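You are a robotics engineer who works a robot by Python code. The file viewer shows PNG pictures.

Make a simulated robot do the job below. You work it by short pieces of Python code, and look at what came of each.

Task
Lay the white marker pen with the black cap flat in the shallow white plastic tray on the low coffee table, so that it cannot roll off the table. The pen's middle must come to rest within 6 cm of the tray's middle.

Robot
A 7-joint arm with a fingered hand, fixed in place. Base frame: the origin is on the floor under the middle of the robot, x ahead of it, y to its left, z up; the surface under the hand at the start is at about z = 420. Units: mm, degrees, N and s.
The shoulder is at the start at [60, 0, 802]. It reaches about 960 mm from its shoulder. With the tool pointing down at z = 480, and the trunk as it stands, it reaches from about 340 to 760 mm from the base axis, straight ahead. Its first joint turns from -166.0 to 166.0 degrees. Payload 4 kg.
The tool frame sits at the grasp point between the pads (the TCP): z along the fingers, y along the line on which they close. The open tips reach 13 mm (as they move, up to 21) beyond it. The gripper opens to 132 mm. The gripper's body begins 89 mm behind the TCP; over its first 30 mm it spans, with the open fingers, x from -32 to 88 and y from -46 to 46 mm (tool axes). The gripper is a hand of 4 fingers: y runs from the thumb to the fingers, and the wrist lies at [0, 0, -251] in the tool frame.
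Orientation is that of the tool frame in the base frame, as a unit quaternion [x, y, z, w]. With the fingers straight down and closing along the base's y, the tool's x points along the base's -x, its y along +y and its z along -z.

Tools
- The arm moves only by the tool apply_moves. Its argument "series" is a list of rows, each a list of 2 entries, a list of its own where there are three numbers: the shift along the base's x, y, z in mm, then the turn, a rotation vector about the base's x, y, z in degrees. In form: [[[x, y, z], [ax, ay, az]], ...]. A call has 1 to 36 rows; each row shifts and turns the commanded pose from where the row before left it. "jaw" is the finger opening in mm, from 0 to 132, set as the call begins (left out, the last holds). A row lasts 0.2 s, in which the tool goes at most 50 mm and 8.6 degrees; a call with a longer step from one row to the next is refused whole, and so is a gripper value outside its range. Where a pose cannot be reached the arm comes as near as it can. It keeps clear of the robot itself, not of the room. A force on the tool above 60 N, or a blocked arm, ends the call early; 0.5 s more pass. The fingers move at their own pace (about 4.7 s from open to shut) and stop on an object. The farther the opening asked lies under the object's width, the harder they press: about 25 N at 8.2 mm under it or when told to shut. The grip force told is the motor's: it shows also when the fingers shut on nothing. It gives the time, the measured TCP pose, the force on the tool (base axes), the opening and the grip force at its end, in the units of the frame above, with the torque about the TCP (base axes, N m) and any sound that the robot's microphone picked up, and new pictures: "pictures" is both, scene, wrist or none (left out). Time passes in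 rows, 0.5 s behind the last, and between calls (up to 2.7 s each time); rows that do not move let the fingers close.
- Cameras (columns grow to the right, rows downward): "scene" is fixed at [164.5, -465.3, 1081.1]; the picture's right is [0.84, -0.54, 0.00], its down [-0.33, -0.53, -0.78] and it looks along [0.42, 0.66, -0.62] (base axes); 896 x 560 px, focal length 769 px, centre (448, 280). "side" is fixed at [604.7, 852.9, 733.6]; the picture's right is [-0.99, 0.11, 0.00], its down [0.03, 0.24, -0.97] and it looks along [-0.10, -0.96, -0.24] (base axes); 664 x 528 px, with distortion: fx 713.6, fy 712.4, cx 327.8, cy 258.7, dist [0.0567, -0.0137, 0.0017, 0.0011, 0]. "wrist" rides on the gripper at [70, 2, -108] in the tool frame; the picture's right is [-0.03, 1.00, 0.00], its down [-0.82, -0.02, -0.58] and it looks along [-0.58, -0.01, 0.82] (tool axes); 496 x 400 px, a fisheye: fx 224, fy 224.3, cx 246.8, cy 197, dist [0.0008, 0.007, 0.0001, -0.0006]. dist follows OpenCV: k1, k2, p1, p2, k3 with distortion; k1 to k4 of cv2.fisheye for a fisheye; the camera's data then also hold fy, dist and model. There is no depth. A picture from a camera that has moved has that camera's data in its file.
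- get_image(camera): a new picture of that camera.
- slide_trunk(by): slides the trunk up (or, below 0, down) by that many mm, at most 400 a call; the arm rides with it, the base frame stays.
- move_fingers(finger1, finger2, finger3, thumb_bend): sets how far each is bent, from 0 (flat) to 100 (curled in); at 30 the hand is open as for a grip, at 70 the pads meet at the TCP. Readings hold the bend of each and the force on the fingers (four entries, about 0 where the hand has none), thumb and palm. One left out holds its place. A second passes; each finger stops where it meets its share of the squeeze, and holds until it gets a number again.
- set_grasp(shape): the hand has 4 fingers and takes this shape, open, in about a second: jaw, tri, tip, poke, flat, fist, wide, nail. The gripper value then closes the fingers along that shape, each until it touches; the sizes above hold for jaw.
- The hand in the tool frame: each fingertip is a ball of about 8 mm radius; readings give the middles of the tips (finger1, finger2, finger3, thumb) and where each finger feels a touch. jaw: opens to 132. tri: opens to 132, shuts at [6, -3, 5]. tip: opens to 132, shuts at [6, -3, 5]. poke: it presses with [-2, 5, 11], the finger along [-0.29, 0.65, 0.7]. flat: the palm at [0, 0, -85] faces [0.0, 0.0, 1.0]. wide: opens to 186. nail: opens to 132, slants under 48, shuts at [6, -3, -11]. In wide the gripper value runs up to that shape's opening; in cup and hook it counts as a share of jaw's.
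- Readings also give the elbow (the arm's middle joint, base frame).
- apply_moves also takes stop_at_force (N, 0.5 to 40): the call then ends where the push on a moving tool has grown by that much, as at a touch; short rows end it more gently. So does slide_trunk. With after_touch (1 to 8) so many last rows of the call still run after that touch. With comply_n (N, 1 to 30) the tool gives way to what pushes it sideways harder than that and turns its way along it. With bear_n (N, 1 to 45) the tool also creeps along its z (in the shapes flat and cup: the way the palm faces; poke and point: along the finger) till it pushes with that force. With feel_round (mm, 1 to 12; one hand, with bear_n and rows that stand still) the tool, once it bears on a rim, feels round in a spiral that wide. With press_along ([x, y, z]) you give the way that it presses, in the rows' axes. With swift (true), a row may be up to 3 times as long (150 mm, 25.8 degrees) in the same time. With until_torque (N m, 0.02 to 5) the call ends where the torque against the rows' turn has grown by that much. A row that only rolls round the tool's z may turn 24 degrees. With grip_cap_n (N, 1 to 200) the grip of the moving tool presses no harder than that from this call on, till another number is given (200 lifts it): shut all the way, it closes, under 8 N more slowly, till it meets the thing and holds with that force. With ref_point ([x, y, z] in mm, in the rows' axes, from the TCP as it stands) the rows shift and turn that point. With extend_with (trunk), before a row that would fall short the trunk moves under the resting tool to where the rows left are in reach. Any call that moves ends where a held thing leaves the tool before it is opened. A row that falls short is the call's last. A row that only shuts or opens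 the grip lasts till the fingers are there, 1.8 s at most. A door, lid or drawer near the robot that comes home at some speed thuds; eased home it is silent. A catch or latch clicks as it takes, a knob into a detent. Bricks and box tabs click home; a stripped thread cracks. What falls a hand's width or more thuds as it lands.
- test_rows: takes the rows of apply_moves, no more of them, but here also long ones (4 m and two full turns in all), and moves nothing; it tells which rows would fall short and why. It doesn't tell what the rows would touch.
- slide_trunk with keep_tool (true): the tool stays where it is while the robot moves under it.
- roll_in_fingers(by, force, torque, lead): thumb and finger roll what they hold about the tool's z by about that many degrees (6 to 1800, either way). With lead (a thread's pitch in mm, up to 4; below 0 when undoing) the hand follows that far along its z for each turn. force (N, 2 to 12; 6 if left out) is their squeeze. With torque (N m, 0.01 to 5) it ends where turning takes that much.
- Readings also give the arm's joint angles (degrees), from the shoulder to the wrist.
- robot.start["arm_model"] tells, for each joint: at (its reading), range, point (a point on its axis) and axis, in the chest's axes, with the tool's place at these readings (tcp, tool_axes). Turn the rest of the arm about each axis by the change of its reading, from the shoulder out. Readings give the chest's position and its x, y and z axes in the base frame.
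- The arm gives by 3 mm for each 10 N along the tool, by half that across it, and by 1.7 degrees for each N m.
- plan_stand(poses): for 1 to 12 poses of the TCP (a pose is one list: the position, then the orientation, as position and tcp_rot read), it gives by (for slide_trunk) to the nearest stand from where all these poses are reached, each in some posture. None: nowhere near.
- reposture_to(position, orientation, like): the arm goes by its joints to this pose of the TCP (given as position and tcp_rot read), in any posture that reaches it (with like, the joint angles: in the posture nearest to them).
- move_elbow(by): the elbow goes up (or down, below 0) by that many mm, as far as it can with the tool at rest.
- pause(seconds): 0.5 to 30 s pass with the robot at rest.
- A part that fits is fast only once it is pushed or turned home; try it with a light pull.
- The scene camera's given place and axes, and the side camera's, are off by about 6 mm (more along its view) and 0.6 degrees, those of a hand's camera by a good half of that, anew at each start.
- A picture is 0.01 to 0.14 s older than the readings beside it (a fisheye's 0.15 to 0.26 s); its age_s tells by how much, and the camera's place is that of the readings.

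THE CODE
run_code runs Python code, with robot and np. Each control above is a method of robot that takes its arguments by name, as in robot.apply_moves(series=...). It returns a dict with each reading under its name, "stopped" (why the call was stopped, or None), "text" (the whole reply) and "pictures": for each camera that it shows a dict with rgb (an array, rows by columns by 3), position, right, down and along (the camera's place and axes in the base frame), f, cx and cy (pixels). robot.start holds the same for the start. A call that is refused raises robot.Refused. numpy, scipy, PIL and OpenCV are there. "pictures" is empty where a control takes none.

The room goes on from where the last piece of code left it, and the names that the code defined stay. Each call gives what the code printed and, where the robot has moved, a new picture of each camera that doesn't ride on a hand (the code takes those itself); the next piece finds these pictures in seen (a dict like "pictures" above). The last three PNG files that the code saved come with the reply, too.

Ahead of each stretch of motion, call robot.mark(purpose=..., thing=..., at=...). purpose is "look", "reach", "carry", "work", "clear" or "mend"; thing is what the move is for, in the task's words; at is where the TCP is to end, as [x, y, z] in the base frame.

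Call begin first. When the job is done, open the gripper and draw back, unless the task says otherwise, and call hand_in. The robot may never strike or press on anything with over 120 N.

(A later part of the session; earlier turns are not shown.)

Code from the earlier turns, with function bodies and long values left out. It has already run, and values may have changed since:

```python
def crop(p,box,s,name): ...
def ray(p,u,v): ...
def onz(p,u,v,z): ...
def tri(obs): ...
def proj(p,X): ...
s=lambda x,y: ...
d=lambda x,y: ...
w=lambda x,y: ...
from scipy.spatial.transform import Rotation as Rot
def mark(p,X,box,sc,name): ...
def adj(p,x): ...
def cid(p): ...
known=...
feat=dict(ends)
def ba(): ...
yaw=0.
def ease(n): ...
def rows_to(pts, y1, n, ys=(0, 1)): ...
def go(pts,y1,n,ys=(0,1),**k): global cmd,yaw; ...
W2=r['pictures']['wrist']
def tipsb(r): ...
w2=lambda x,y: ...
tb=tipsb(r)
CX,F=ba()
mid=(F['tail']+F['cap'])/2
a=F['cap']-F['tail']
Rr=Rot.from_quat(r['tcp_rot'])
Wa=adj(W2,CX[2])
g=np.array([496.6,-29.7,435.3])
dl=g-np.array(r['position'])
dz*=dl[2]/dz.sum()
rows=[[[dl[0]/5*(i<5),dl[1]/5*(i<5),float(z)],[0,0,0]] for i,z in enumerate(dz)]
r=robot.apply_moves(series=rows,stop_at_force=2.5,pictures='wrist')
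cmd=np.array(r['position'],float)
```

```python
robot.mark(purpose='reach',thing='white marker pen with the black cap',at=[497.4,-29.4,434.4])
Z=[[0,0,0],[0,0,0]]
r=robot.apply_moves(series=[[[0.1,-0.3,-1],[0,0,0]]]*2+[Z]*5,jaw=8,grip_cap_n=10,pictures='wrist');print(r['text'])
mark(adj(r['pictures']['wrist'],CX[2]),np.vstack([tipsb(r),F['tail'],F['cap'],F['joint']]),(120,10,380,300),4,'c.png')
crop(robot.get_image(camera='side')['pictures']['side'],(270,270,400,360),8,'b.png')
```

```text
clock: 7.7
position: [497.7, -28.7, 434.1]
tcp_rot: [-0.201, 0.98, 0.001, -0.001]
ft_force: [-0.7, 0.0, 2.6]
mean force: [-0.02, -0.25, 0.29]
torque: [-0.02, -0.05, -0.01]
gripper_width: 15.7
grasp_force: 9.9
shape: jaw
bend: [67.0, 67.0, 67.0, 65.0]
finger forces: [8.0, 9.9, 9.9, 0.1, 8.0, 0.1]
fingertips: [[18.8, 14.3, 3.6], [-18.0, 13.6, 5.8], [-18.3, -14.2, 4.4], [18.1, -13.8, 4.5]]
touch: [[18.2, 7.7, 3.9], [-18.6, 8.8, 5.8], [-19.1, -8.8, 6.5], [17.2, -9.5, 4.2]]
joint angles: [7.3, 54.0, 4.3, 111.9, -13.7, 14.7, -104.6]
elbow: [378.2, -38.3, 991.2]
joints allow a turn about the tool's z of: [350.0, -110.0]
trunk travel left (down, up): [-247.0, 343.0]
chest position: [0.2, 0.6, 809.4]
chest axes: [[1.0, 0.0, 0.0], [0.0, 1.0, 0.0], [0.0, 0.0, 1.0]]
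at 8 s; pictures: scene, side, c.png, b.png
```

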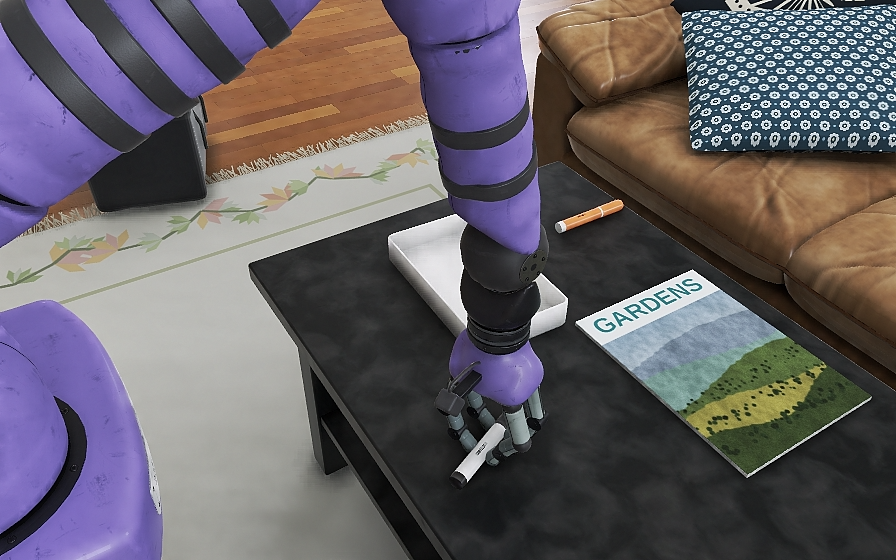

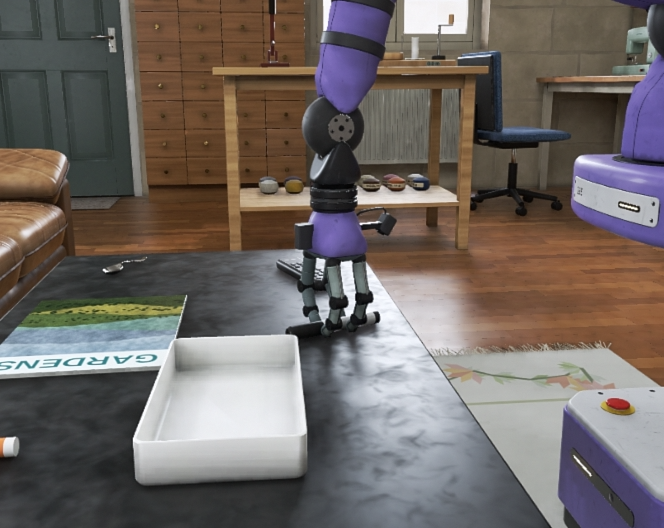

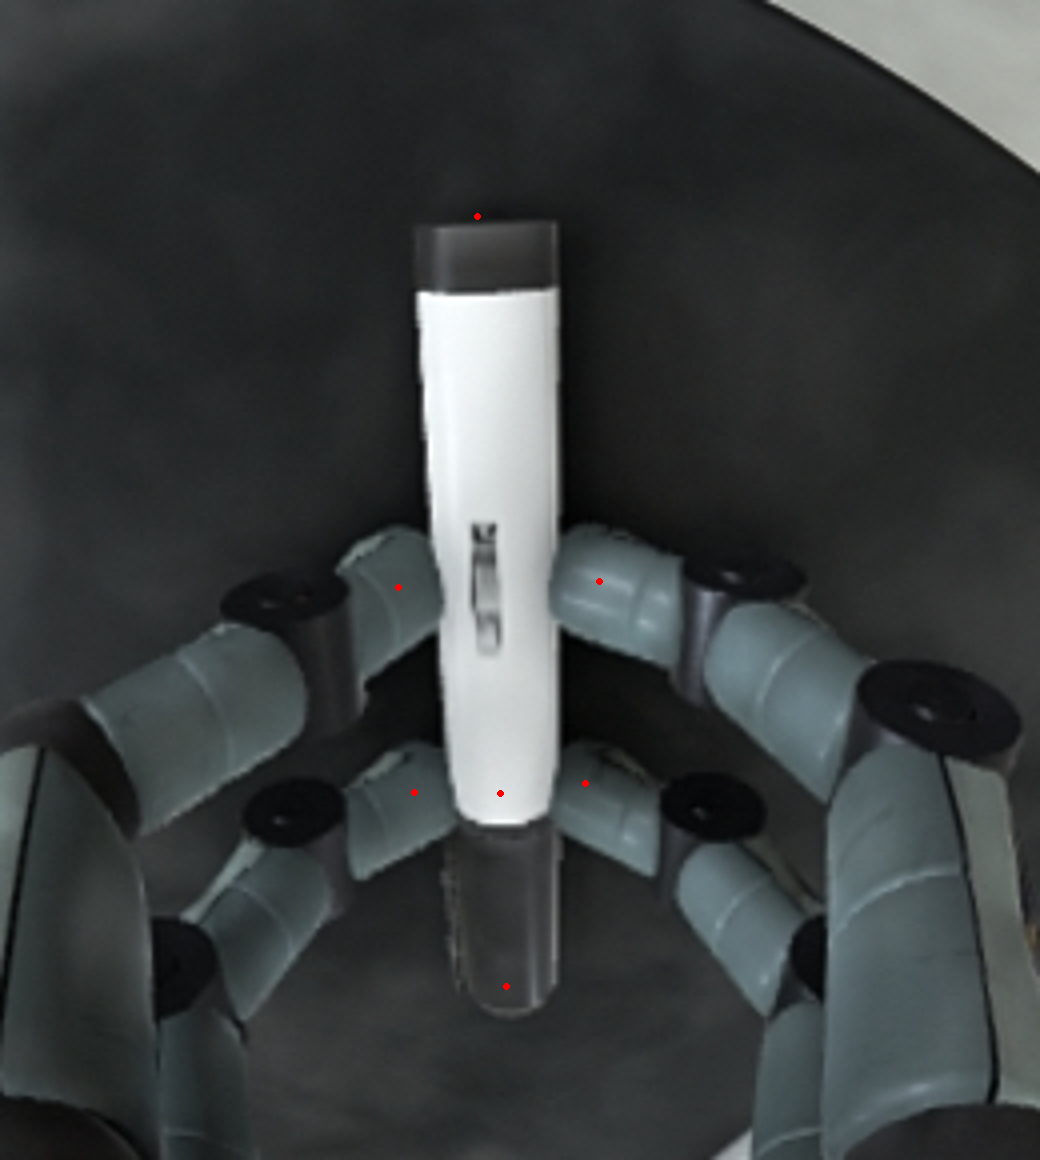

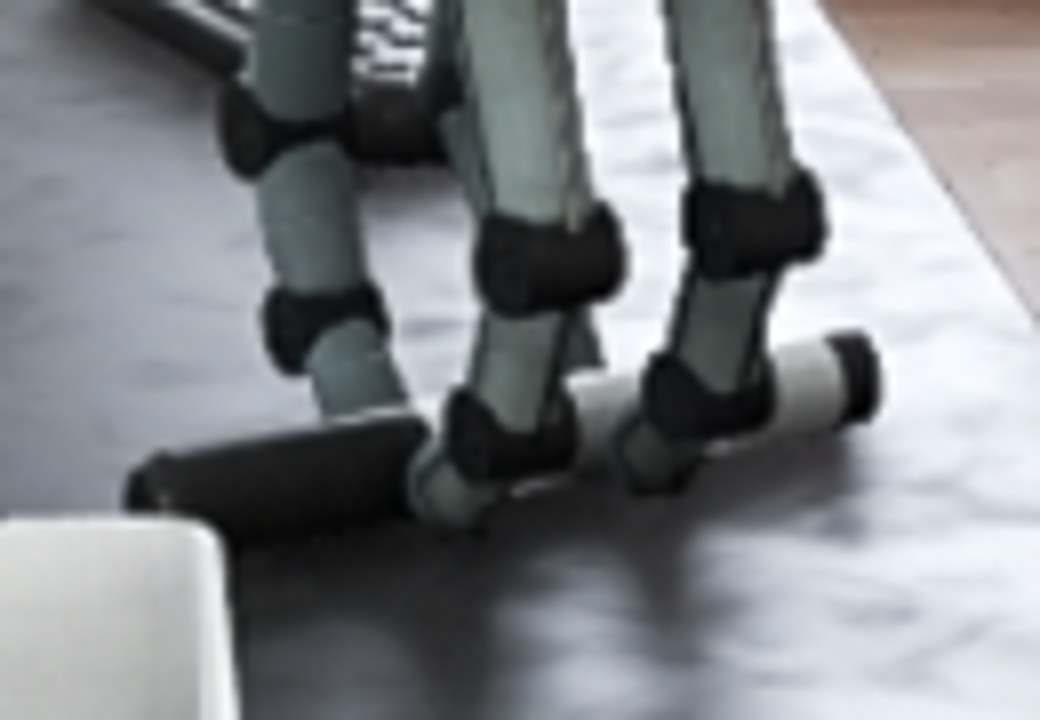

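```python
cmd=np.array(r['position'],float)
tc=np.mean([F[k] for k in ['near-right','far-right','near-left','far-left']],0);print(tc)
pts=[[cmd[0],cmd[1],520],[cmd[0]+10,cmd[1]+20,560],[tc[0],tc[1],560],[tc[0],tc[1],520],[tc[0],tc[1],462]]
rows=rows_to(pts,88,18,(0.15,0.8))
X=cmd+np.cumsum([a for a,b in rows],0);print(np.c_[X,[np.linalg.norm(a) for a,b in rows],[b[2] for a,b in rows]])
t=robot.test_rows(series=rows+[[[0,0,-28],[0,0,0]]])['text'];print(t)
if t.startswith('every row'):
    robot.mark(purpose='carry',thing='white marker pen with the black cap',at=[float(tc[0]),float(tc[1]),437])
    r=go(pts,88,18,(0.15,0.8),pictures='wrist')
    crop(r['pictures']['wrist'],(0,0,496,400),2,'c.png')
    crop(robot.get_image(camera='side')['pictures']['side'],(110,270,330,500),4,'b.png')
```

```text
[625.5 202.5 461.2]
[[497.7 -28.7 437.9   3.8   0. ]
 [497.9 -28.4 448.3  10.4   0. ]
 [498.6 -27.  463.4  15.2   0.1]
 [500.9 -22.8 481.1  18.3   2.1]
 [505.9 -13.4 499.1  20.9   4.3]
 [514.9   3.  515.5  24.9   6. ]
 [528.4  27.4 528.6  30.7   7.3]
 [545.5  58.5 537.1  36.5   8. ]
 [564.7  93.2 540.5  39.8   8.3]
 [583.6 127.2 538.7  38.9   8.1]
 [599.9 156.4 532.1  34.1   7.4]
 [612.  178.2 521.7  27.    6.2]
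 [619.6 192.  509.   20.3   4.5]
 [623.6 199.  495.3  15.9   2.3]
 [625.1 201.8 482.4  13.3   0.2]
 [625.5 202.5 471.7  10.7   0. ]
 [625.5 202.5 464.6   7.2   0. ]
 [625.5 202.5 462.    2.6   0. ]]
every row is in reach
fingertips at the last pose, as now bent (base frame): [[609.0, 185.0, 429.0], [611.0, 221.0, 428.0], [639.0, 220.0, 428.0], [637.0, 184.0, 429.0]]
clock: 9.6
position: [527.4, 29.1, 529.1]
tcp_rot: [-0.37, 0.929, 0.0, 0.0]
ft_force: [0.6, -0.8, -0.4]
torque: [0.0, 0.03, 0.04]
gripper_width: 9.2
grasp_force: 0.1
shape: jaw
bend: [69.0, 69.0, 69.0, 67.0]
finger forces: [0.0, 0.0, 0.1, 0.1, 0.0, 0.1]
fingertips: [[17.7, 9.5, 3.4], [-17.9, 10.2, 3.7], [-18.5, -10.5, 3.4], [18.1, -11.6, 3.9]]
joint angles: [5.5, 43.6, 11.7, 108.9, -17.0, 29.0, -115.6]
elbow: [341.3, -18.6, 1041.3]
joints allow a turn about the tool's z of: [360.0, -90.0]
trunk travel left (down, up): [-247.0, 343.0]
chest position: [0.2, 0.6, 809.1]
chest axes: [[1.0, 0.0, -0.0002], [0.0, 1.0, 0.0], [0.0002, 0.0, 1.0]]
stopped in row 8: the held thing left the tool; the commanded pose is now the measured one
at 10 s; pictures: scene, side, c.png, b.png
```

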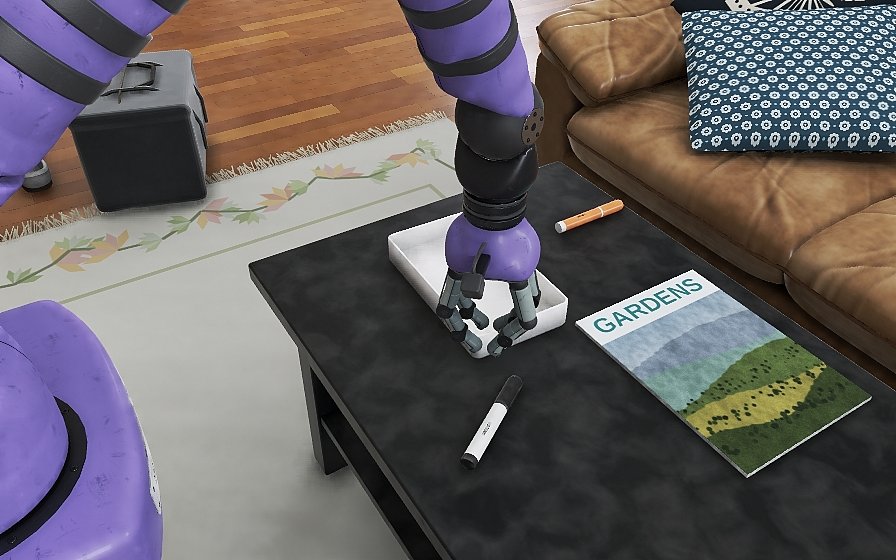

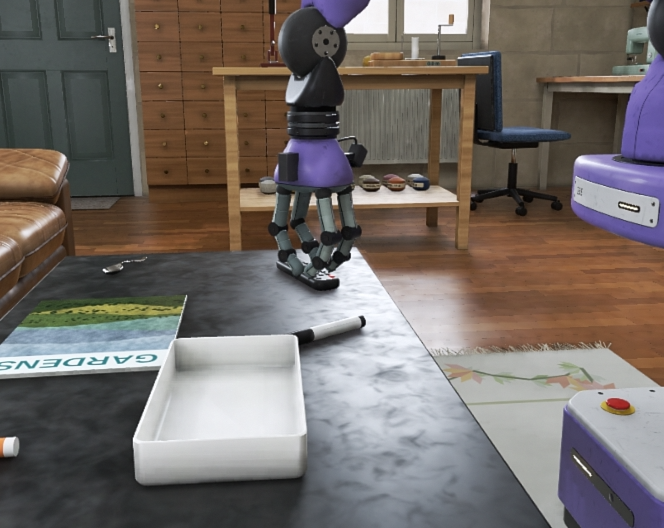

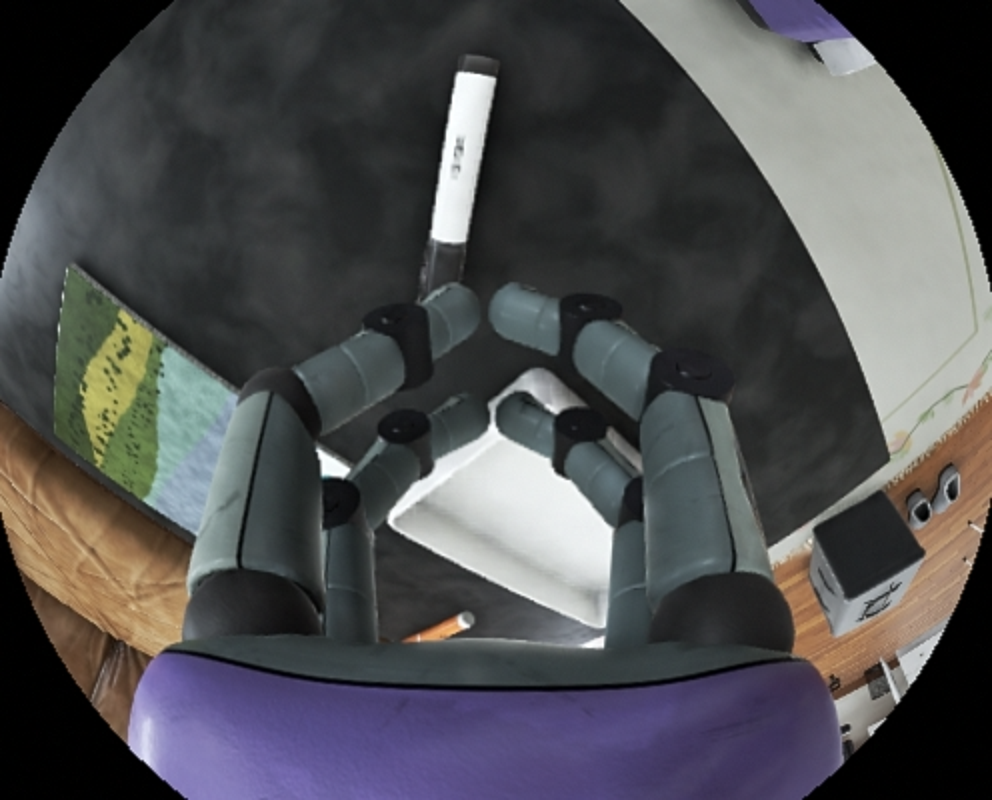

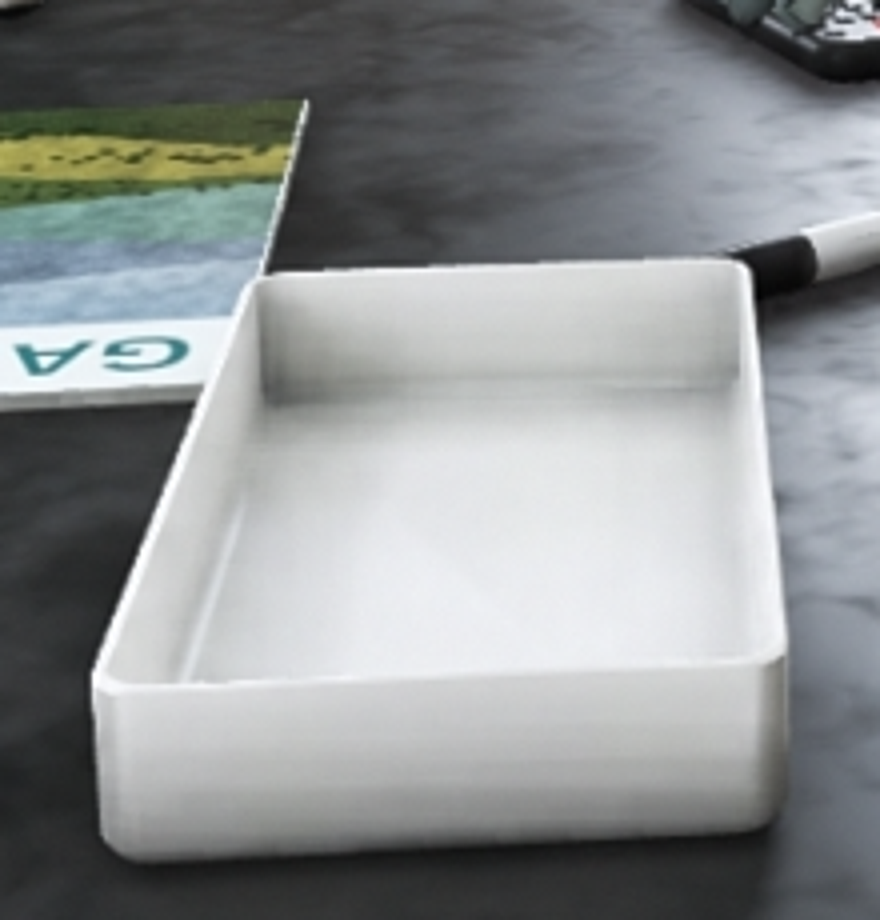

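```python
def yaw_of(r):
    y=Rot.from_quat(r['tcp_rot']).apply([0,1,0]);return float(np.degrees(np.arctan2(-y[0],y[1])))
yaw=yaw_of(r);cmd=np.array(r['position'],float);print(yaw)
robot.mark(purpose='mend',thing='white marker pen with the black cap',at=cmd.tolist())
r=robot.set_grasp(shape='nail');print(r['text'])
P3={c:robot.get_image(camera=c)['pictures'][c] for c in ['scene','side','wrist']}
crop(P3['scene'],(420,350,560,490),6,'a.png')
crop(P3['side'],(270,290,400,360),8,'b.png')
crop(P3['wrist'],(60,0,440,300),3,'c.png')
```

```text
43.43258094154466
clock: 10.5
position: [527.7, 29.1, 529.2]
tcp_rot: [-0.37, 0.929, -0.001, 0.002]
ft_force: [-0.4, -0.1, 0.1]
torque: [0.02, -0.02, 0.02]
gripper_width: 123.0
grasp_force: 0.2
shape: nail
bend: [31.0, 31.0, 31.0, 33.0]
finger forces: [0.1, 0.0, 0.1, 0.0, 0.0, 0.0]
fingertips: [[17.7, 71.9, 6.0], [-17.6, 71.3, 5.8], [-17.4, -71.1, 6.3], [19.6, -72.7, 5.7]]
joint angles: [5.6, 43.6, 11.8, 108.9, -16.9, 29.0, -115.5]
elbow: [343.6, -18.9, 1043.9]
trunk travel left (down, up): [-247.0, 343.0]
chest position: [0.3, 0.6, 809.2]
chest axes: [[1.0, 0.0, -0.0002], [0.0, 1.0, 0.0], [0.0002, 0.0, 1.0]]
at 11 s; pictures: scene, side, a.png, b.png, c.png
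```

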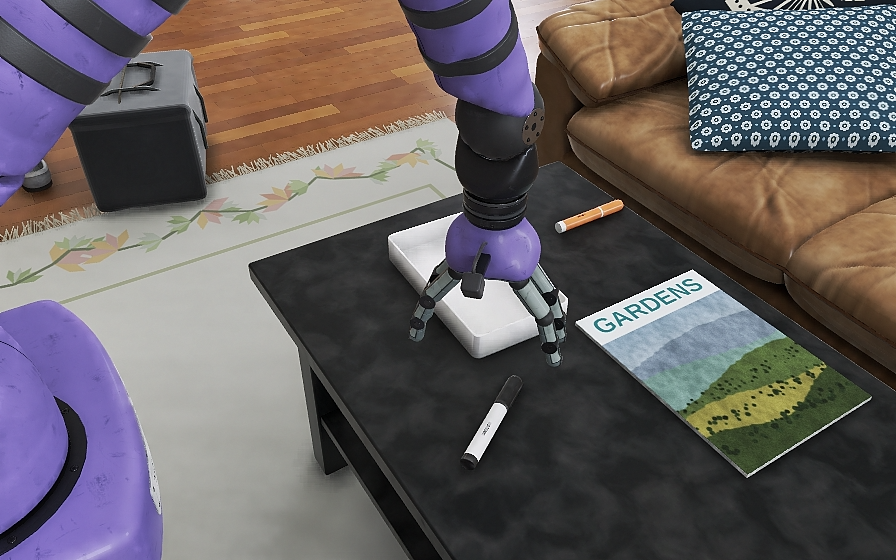

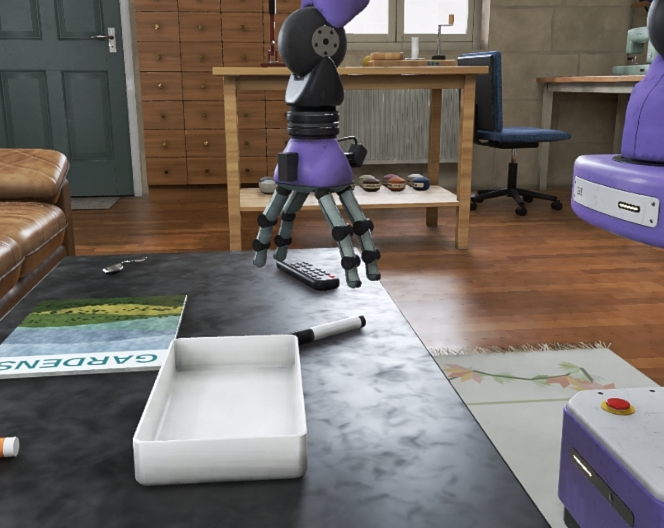

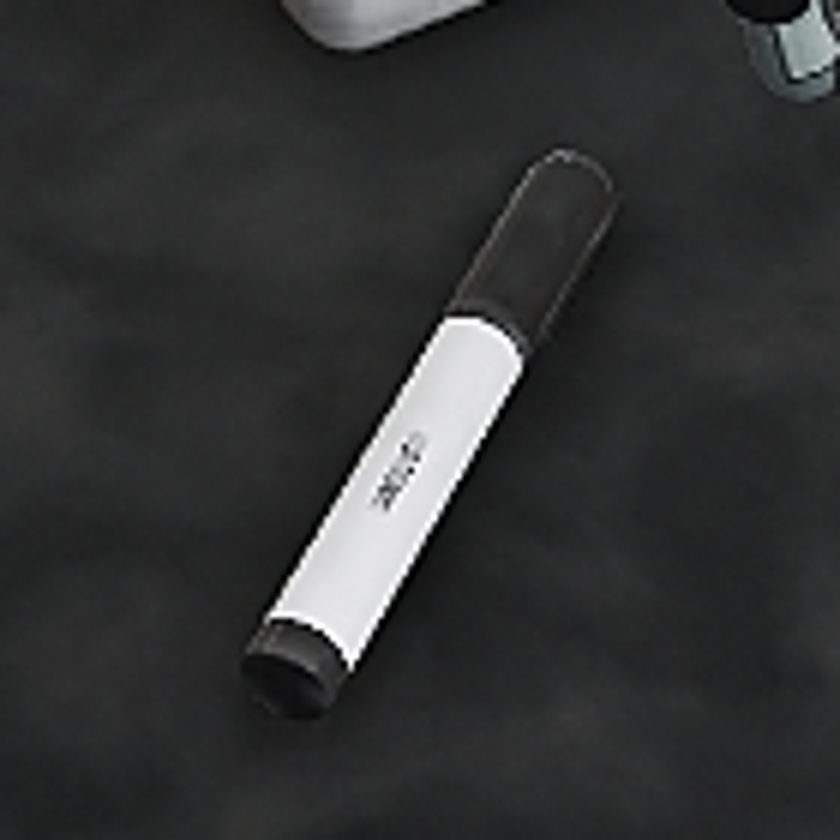

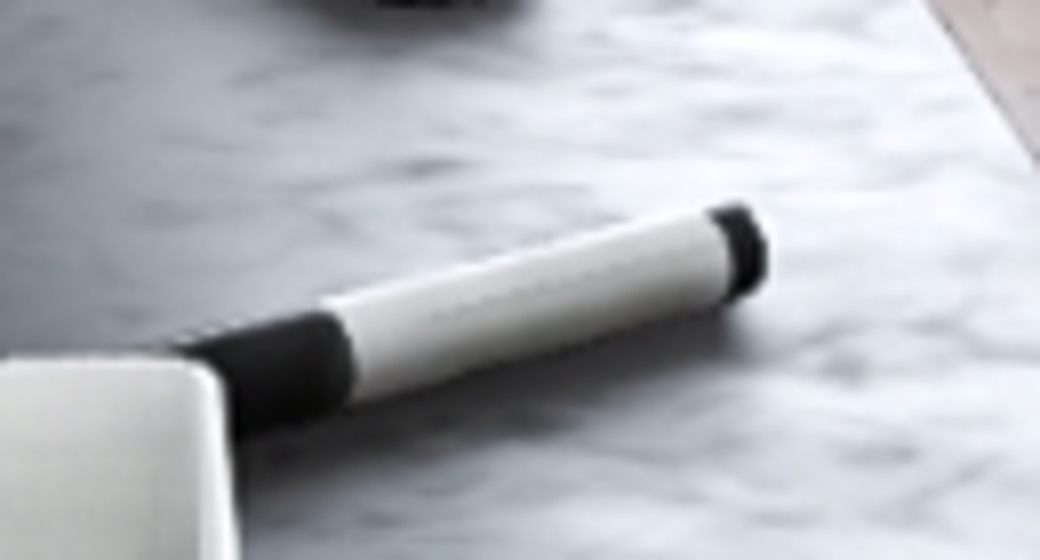

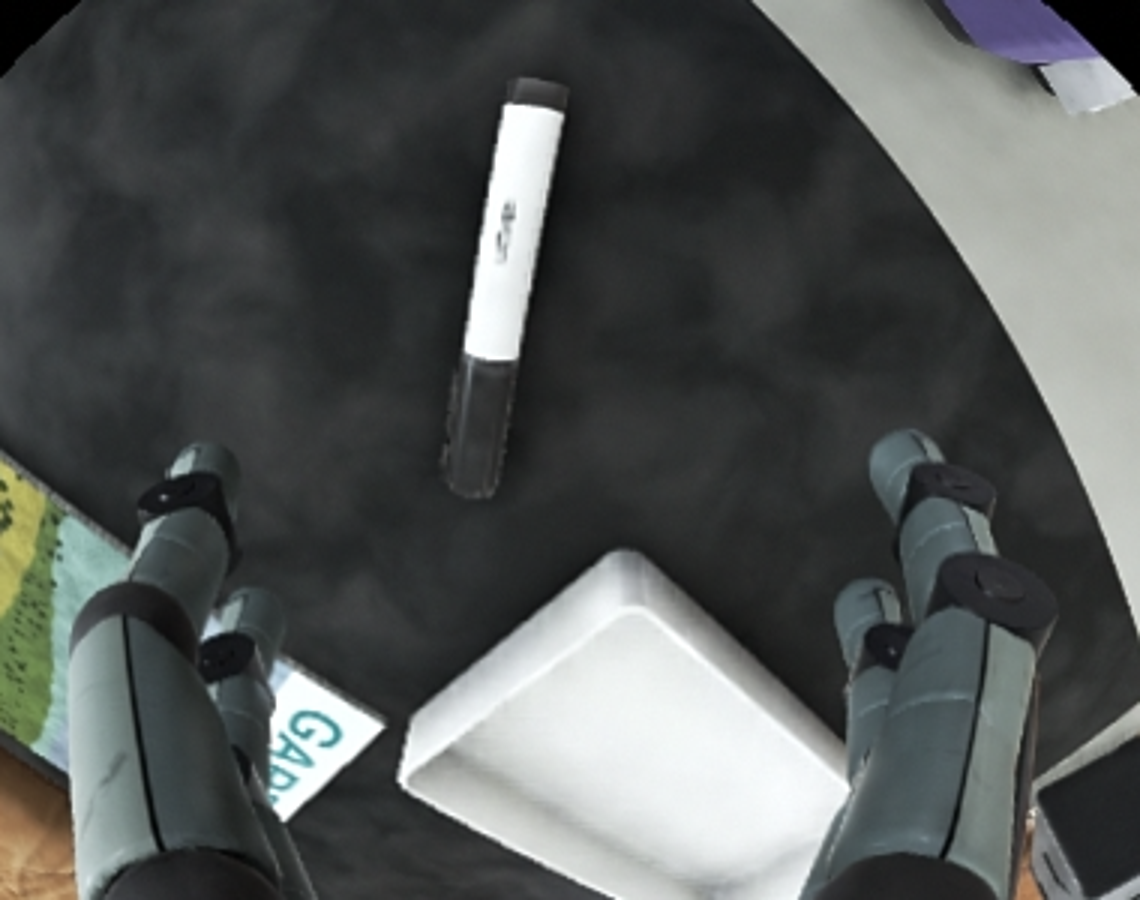

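```python
S3,D3,W3=adj(P3['scene'],CX[0]),adj(P3['side'],CX[1]),adj(P3['wrist'],CX[2])
E={'tail':[(S3,420+284/6,350+685/6),(D3,270+745/8,290+250/8),(W3,60+540/3,85/3)],
'cap':[(S3,420+578/6,350+183/6),(W3,60+471/3,487/3)],
'joint':[(S3,420+484/6,350+348/6),(D3,270+326/8,290+352/8),(W3,60+492/3,352/3)]}
G={}
for k,o in E.items():
    G[k]=tri(o)[0];print(k,tri(o),onz(*o[-1],429.5))
mid=(G['tail']+G['cap'])/2;a=G['cap']-G['tail'];py=float(np.degrees(np.arctan2(a[1],a[0])));print(mid,np.linalg.norm(a),py)
def Ry(y): return Rot.from_euler('z',y,degrees=True)*Rot.from_quat([0,1,0,0])
g=mid-Ry(py).apply([6,-3,0]);g[2]=470;print(g)
robot.mark(purpose='mend',thing='white marker pen with the black cap',at=g.tolist())
r=go([[g[0],g[1],520],g],py,17,jaw=32,pictures='wrist')
W4=adj(r['pictures']['wrist'],CX[2])
mark(W4,np.vstack([tipsb(r),G['tail'],G['cap'],G['joint']]),(60,0,440,300),3,'c.png')
crop(robot.get_image(camera='side')['pictures']['side'],(250,220,400,360),7,'b.png')
```

```text
tail (array([456.9, -41.8, 430.4]), [0.5, 0.8, 0.6]) [457.1 -42.4 429.5]
cap (array([569.5,  26.6, 433.6]), [0.1, 0.1]) [571.3  27.5 429.5]
joint (array([529.8,   2.4, 431.4]), [1.2, 0.4, 1.0]) [529.4   2.2 429.5]
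[513.2  -7.6 432. ] 131.83127956914288 31.282817164024234
[516.7  -1.9 470. ]
clock: 14.4
position: [516.4, -1.0, 467.8]
tcp_rot: [-0.273, 0.962, -0.002, 0.002]
ft_force: [-0.5, 0.2, -0.3]
torque: [-0.02, -0.01, -0.02]
gripper_width: 31.4
grasp_force: 0.0
shape: nail
bend: [65.0, 65.0, 65.0, 50.0]
finger forces: [0.1, 0.0, 0.0, 0.0, 0.0, 0.0]
fingertips: [[18.2, 24.1, -11.1], [-18.4, 24.3, -10.1], [-18.9, -24.5, -10.9], [18.9, -23.6, -9.6]]
joint angles: [5.5, 50.2, 6.8, 109.9, -15.5, 20.5, -108.3]
elbow: [366.9, -24.1, 1009.8]
joints allow a turn about the tool's z of: [350.0, -110.0]
trunk travel left (down, up): [-247.0, 343.0]
chest position: [0.3, 0.6, 809.1]
chest axes: [[1.0, 0.0, -0.0003], [0.0, 1.0, 0.0], [0.0003, 0.0, 1.0]]
at 14 s; pictures: scene, side, c.png, b.png
```

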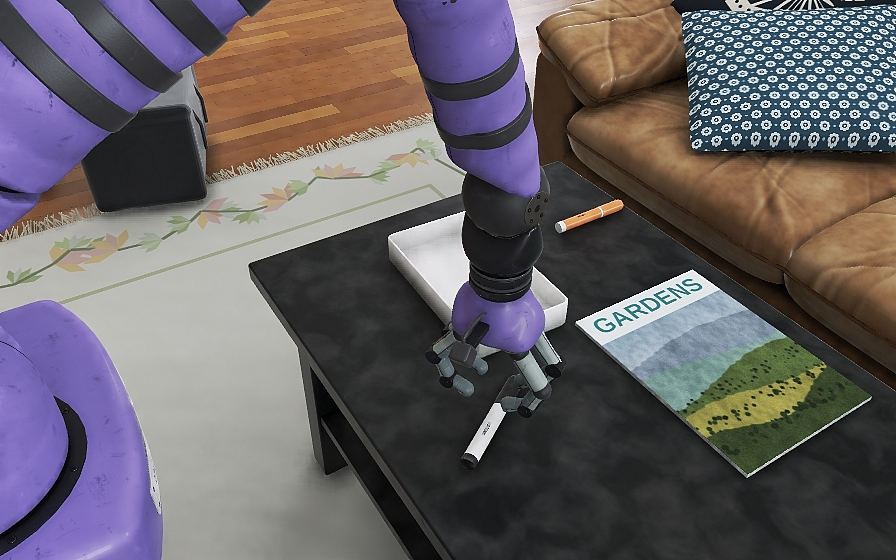

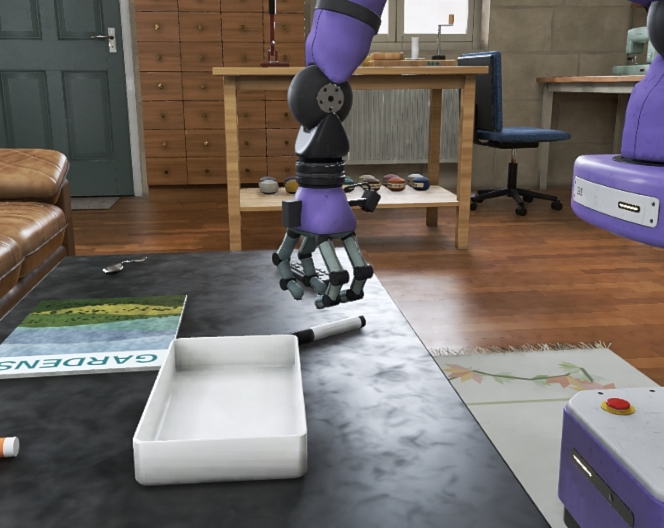

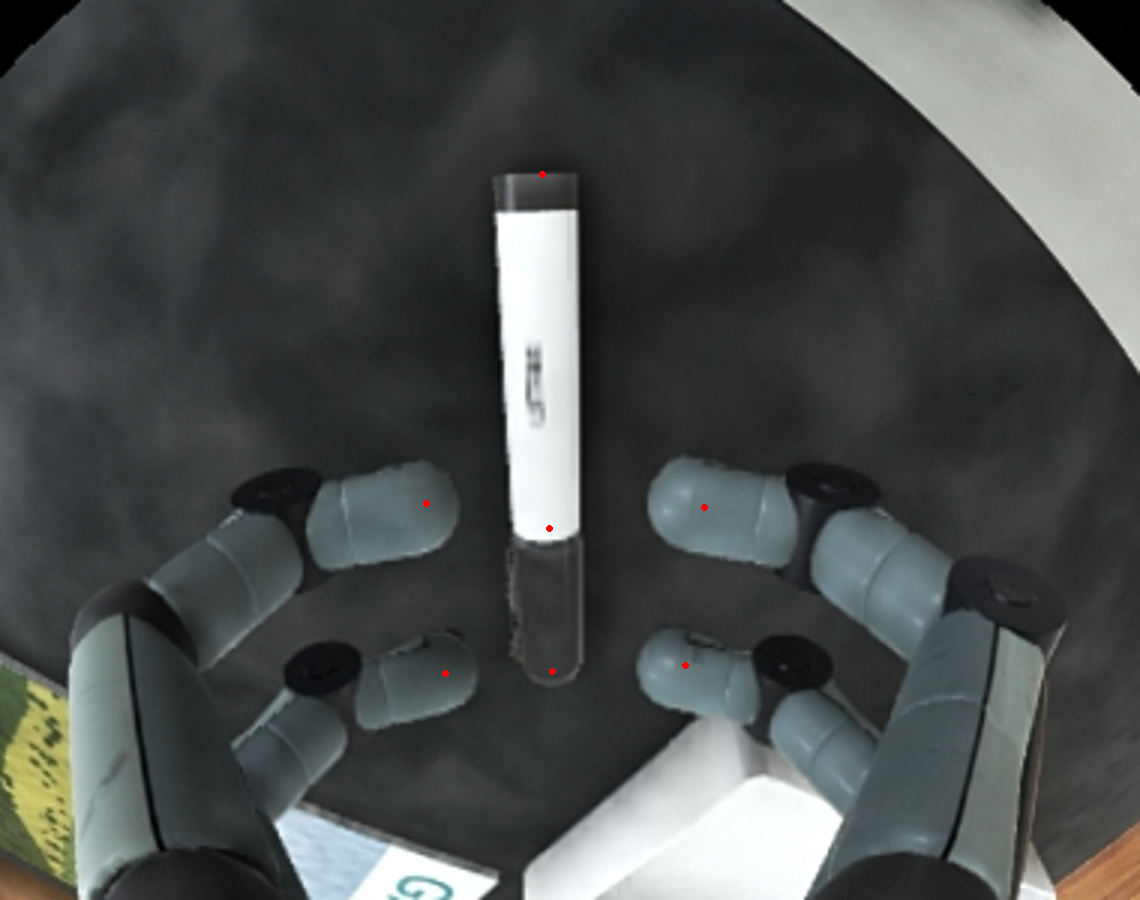

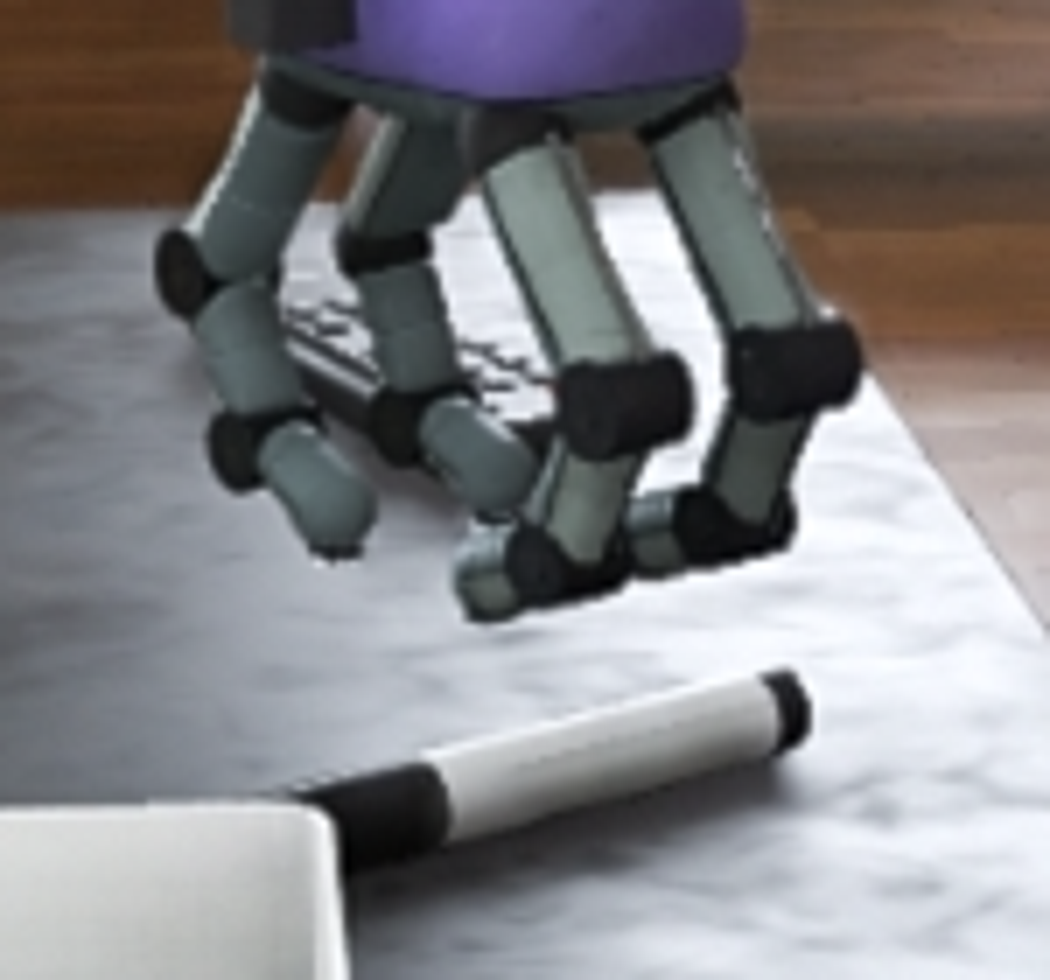

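```python
u=a/np.linalg.norm(a);g=mid-4*u;g[2]=419
robot.mark(purpose='mend',thing='white marker pen with the black cap',at=g.tolist())
dl=g-np.array(r['position']);print(dl)
dz=[-5]*8+[-3,-2]+[-1]*8
rows=[[[dl[0]/6*(i<6),dl[1]/6*(i<6),float(z)],[0,0,-0.05*(i<6)]] for i,z in enumerate(dz)]
r=robot.apply_moves(series=rows,stop_at_force=2.5,pictures='wrist');print(r['text'])
cmd=np.array(r['position'],float)
mark(adj(r['pictures']['wrist'],CX[2]),np.vstack([tipsb(r),G['tail'],G['cap'],G['joint']]),(120,10,380,300),4,'c.png')
crop(robot.get_image(camera='side')['pictures']['side'],(270,270,400,360),8,'b.png')
```

```text
[ -6.6  -8.7 -48.8]
clock: 18.7
position: [511.3, -10.1, 417.3]
tcp_rot: [-0.27, 0.963, -0.001, 0.002]
ft_force: [-0.7, 0.4, 0.8]
torque: [0.02, 0.04, -0.01]
gripper_width: 31.4
grasp_force: 0.1
shape: nail
bend: [65.0, 65.0, 65.0, 50.0]
finger forces: [0.0, 0.8, 0.1, 0.0, 0.0, 0.0]
fingertips: [[18.2, 24.1, -11.1], [-18.7, 23.7, -11.2], [-18.9, -24.5, -10.9], [18.1, -24.1, -10.9]]
touch: [-, [-16.2, 19.0, -2.8], -, -]
joint angles: [5.3, 57.0, 5.0, 108.5, -17.0, 14.9, -107.3]
elbow: [387.8, -27.2, 971.2]
joints allow a turn about the tool's z of: [350.0, -110.0]
trunk travel left (down, up): [-247.0, 343.0]
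chest position: [0.2, 0.6, 809.1]
chest axes: [[1.0, 0.0, -0.0002], [0.0, 1.0, 0.0], [0.0002, 0.0, 1.0]]
stopped in row 18: the force on the tool changed by as much as was asked; the commanded pose now lies on the row's line, as far along as the tool got
at 19 s; pictures: scene, side, c.png, b.png
```

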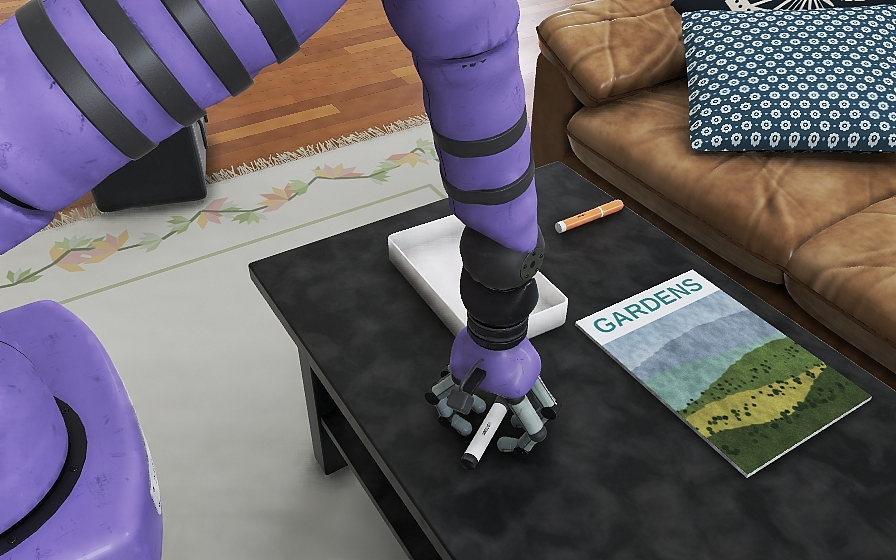

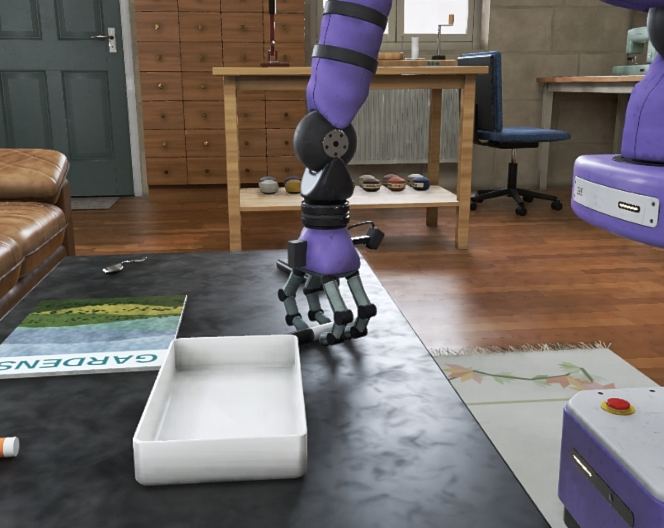

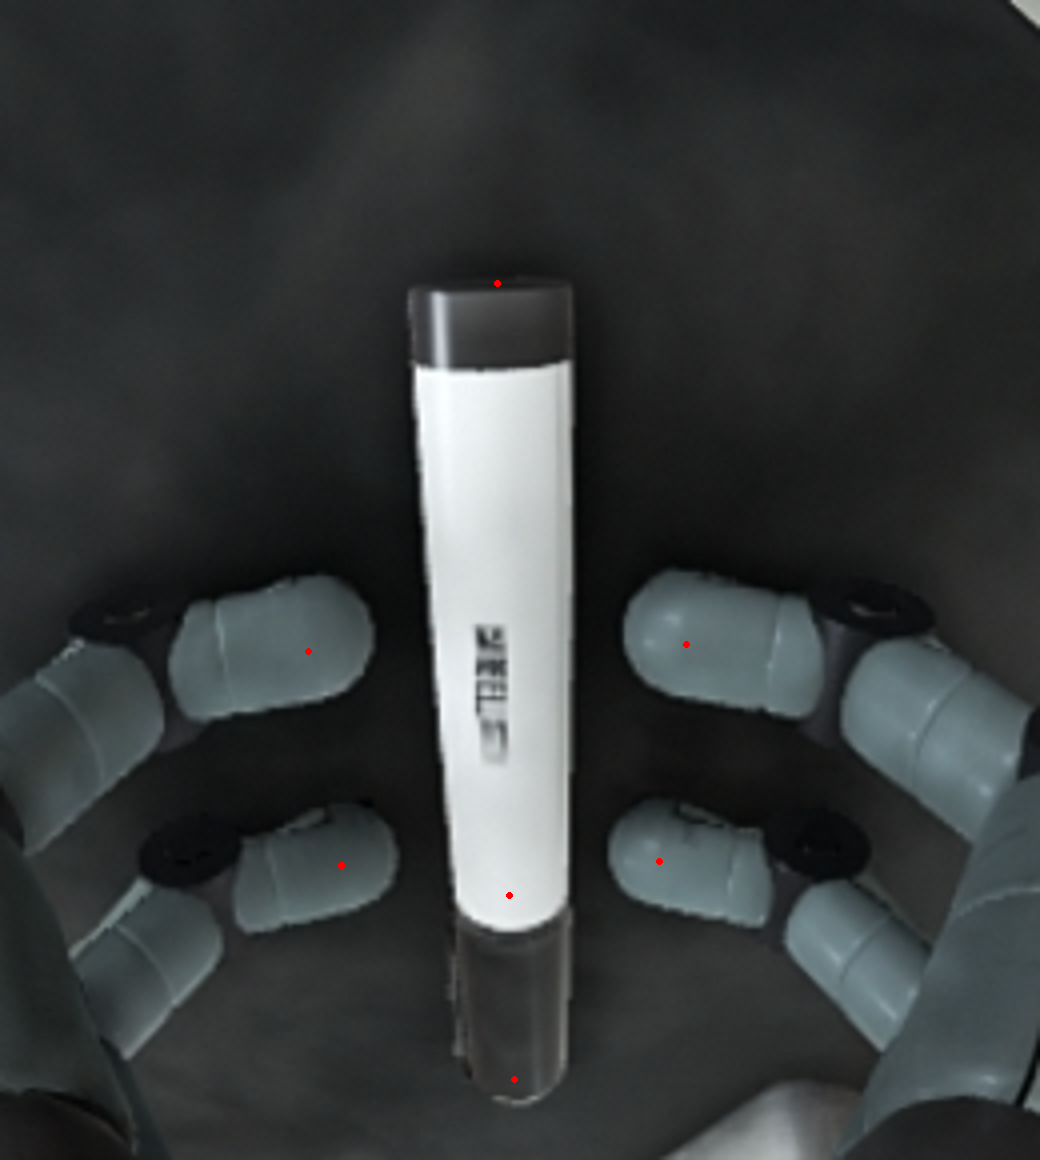

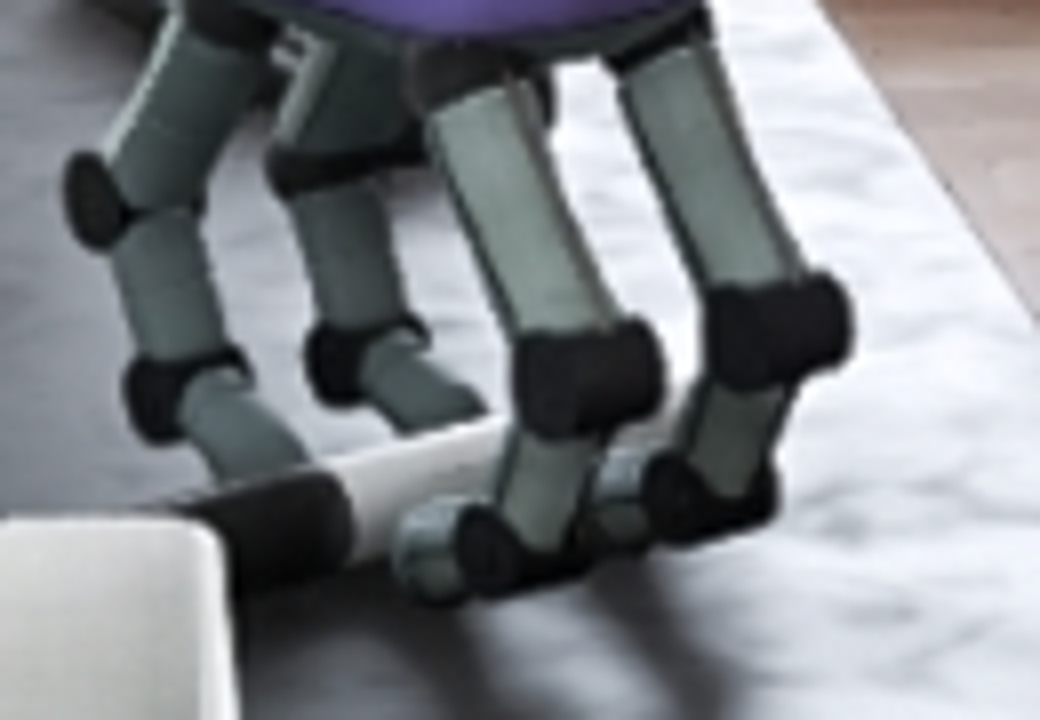

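```python
robot.mark(purpose='mend',thing='white marker pen with the black cap',at=cmd.tolist())
r=robot.apply_moves(series=[Z]*3,bear_n=3);print(r['position'],r['ft_force'],r['finger forces'])
r=robot.apply_moves(series=[Z]*8,jaw=0,grip_cap_n=5,bear_n=3,pictures='wrist');print(r['text'])
mark(adj(r['pictures']['wrist'],CX[2]),np.vstack([tipsb(r),G['tail'],G['cap'],G['joint']]),(120,10,380,300),4,'c.png')
crop(robot.get_image(camera='side')['pictures']['side'],(270,270,400,360),8,'b.png')
```

```text
[511.4, -10.1, 416.8] [0.0, -0.3, 3.1] [0.6, 1.1, 0.2, 0.0, 0.9, 0.0]
clock: 22.4
position: [510.1, -10.9, 415.4]
tcp_rot: [-0.27, 0.963, -0.002, 0.003]
ft_force: [-0.2, 0.9, 2.2]
mean force: [-0.01, -0.14, 2.34]
torque: [-0.02, -0.05, -0.01]
gripper_width: 15.4
grasp_force: 4.9
shape: nail
bend: [72.0, 71.0, 72.0, 55.0]
finger forces: [2.7, 4.6, 5.3, 0.0, 2.7, 0.1]
fingertips: [[18.3, 14.3, -12.4], [-17.3, 15.3, -11.8], [-17.5, -12.6, -11.3], [17.7, -16.1, -12.2]]
touch: [[17.8, 8.1, -10.7], [-19.1, 9.6, -10.4], [-18.9, -9.3, -10.0], [19.5, -11.3, -9.3]]
joint angles: [5.2, 57.2, 4.9, 108.5, -17.0, 14.7, -107.2]
elbow: [389.1, -29.5, 966.9]
joints allow a turn about the tool's z of: [350.0, -110.0]
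trunk travel left (down, up): [-247.0, 343.0]
chest position: [0.2, 0.6, 809.2]
chest axes: [[1.0, 0.0, -0.0001], [0.0, 1.0, 0.0], [0.0001, 0.0, 1.0]]
at 22 s; pictures: scene, side, c.png, b.png
```

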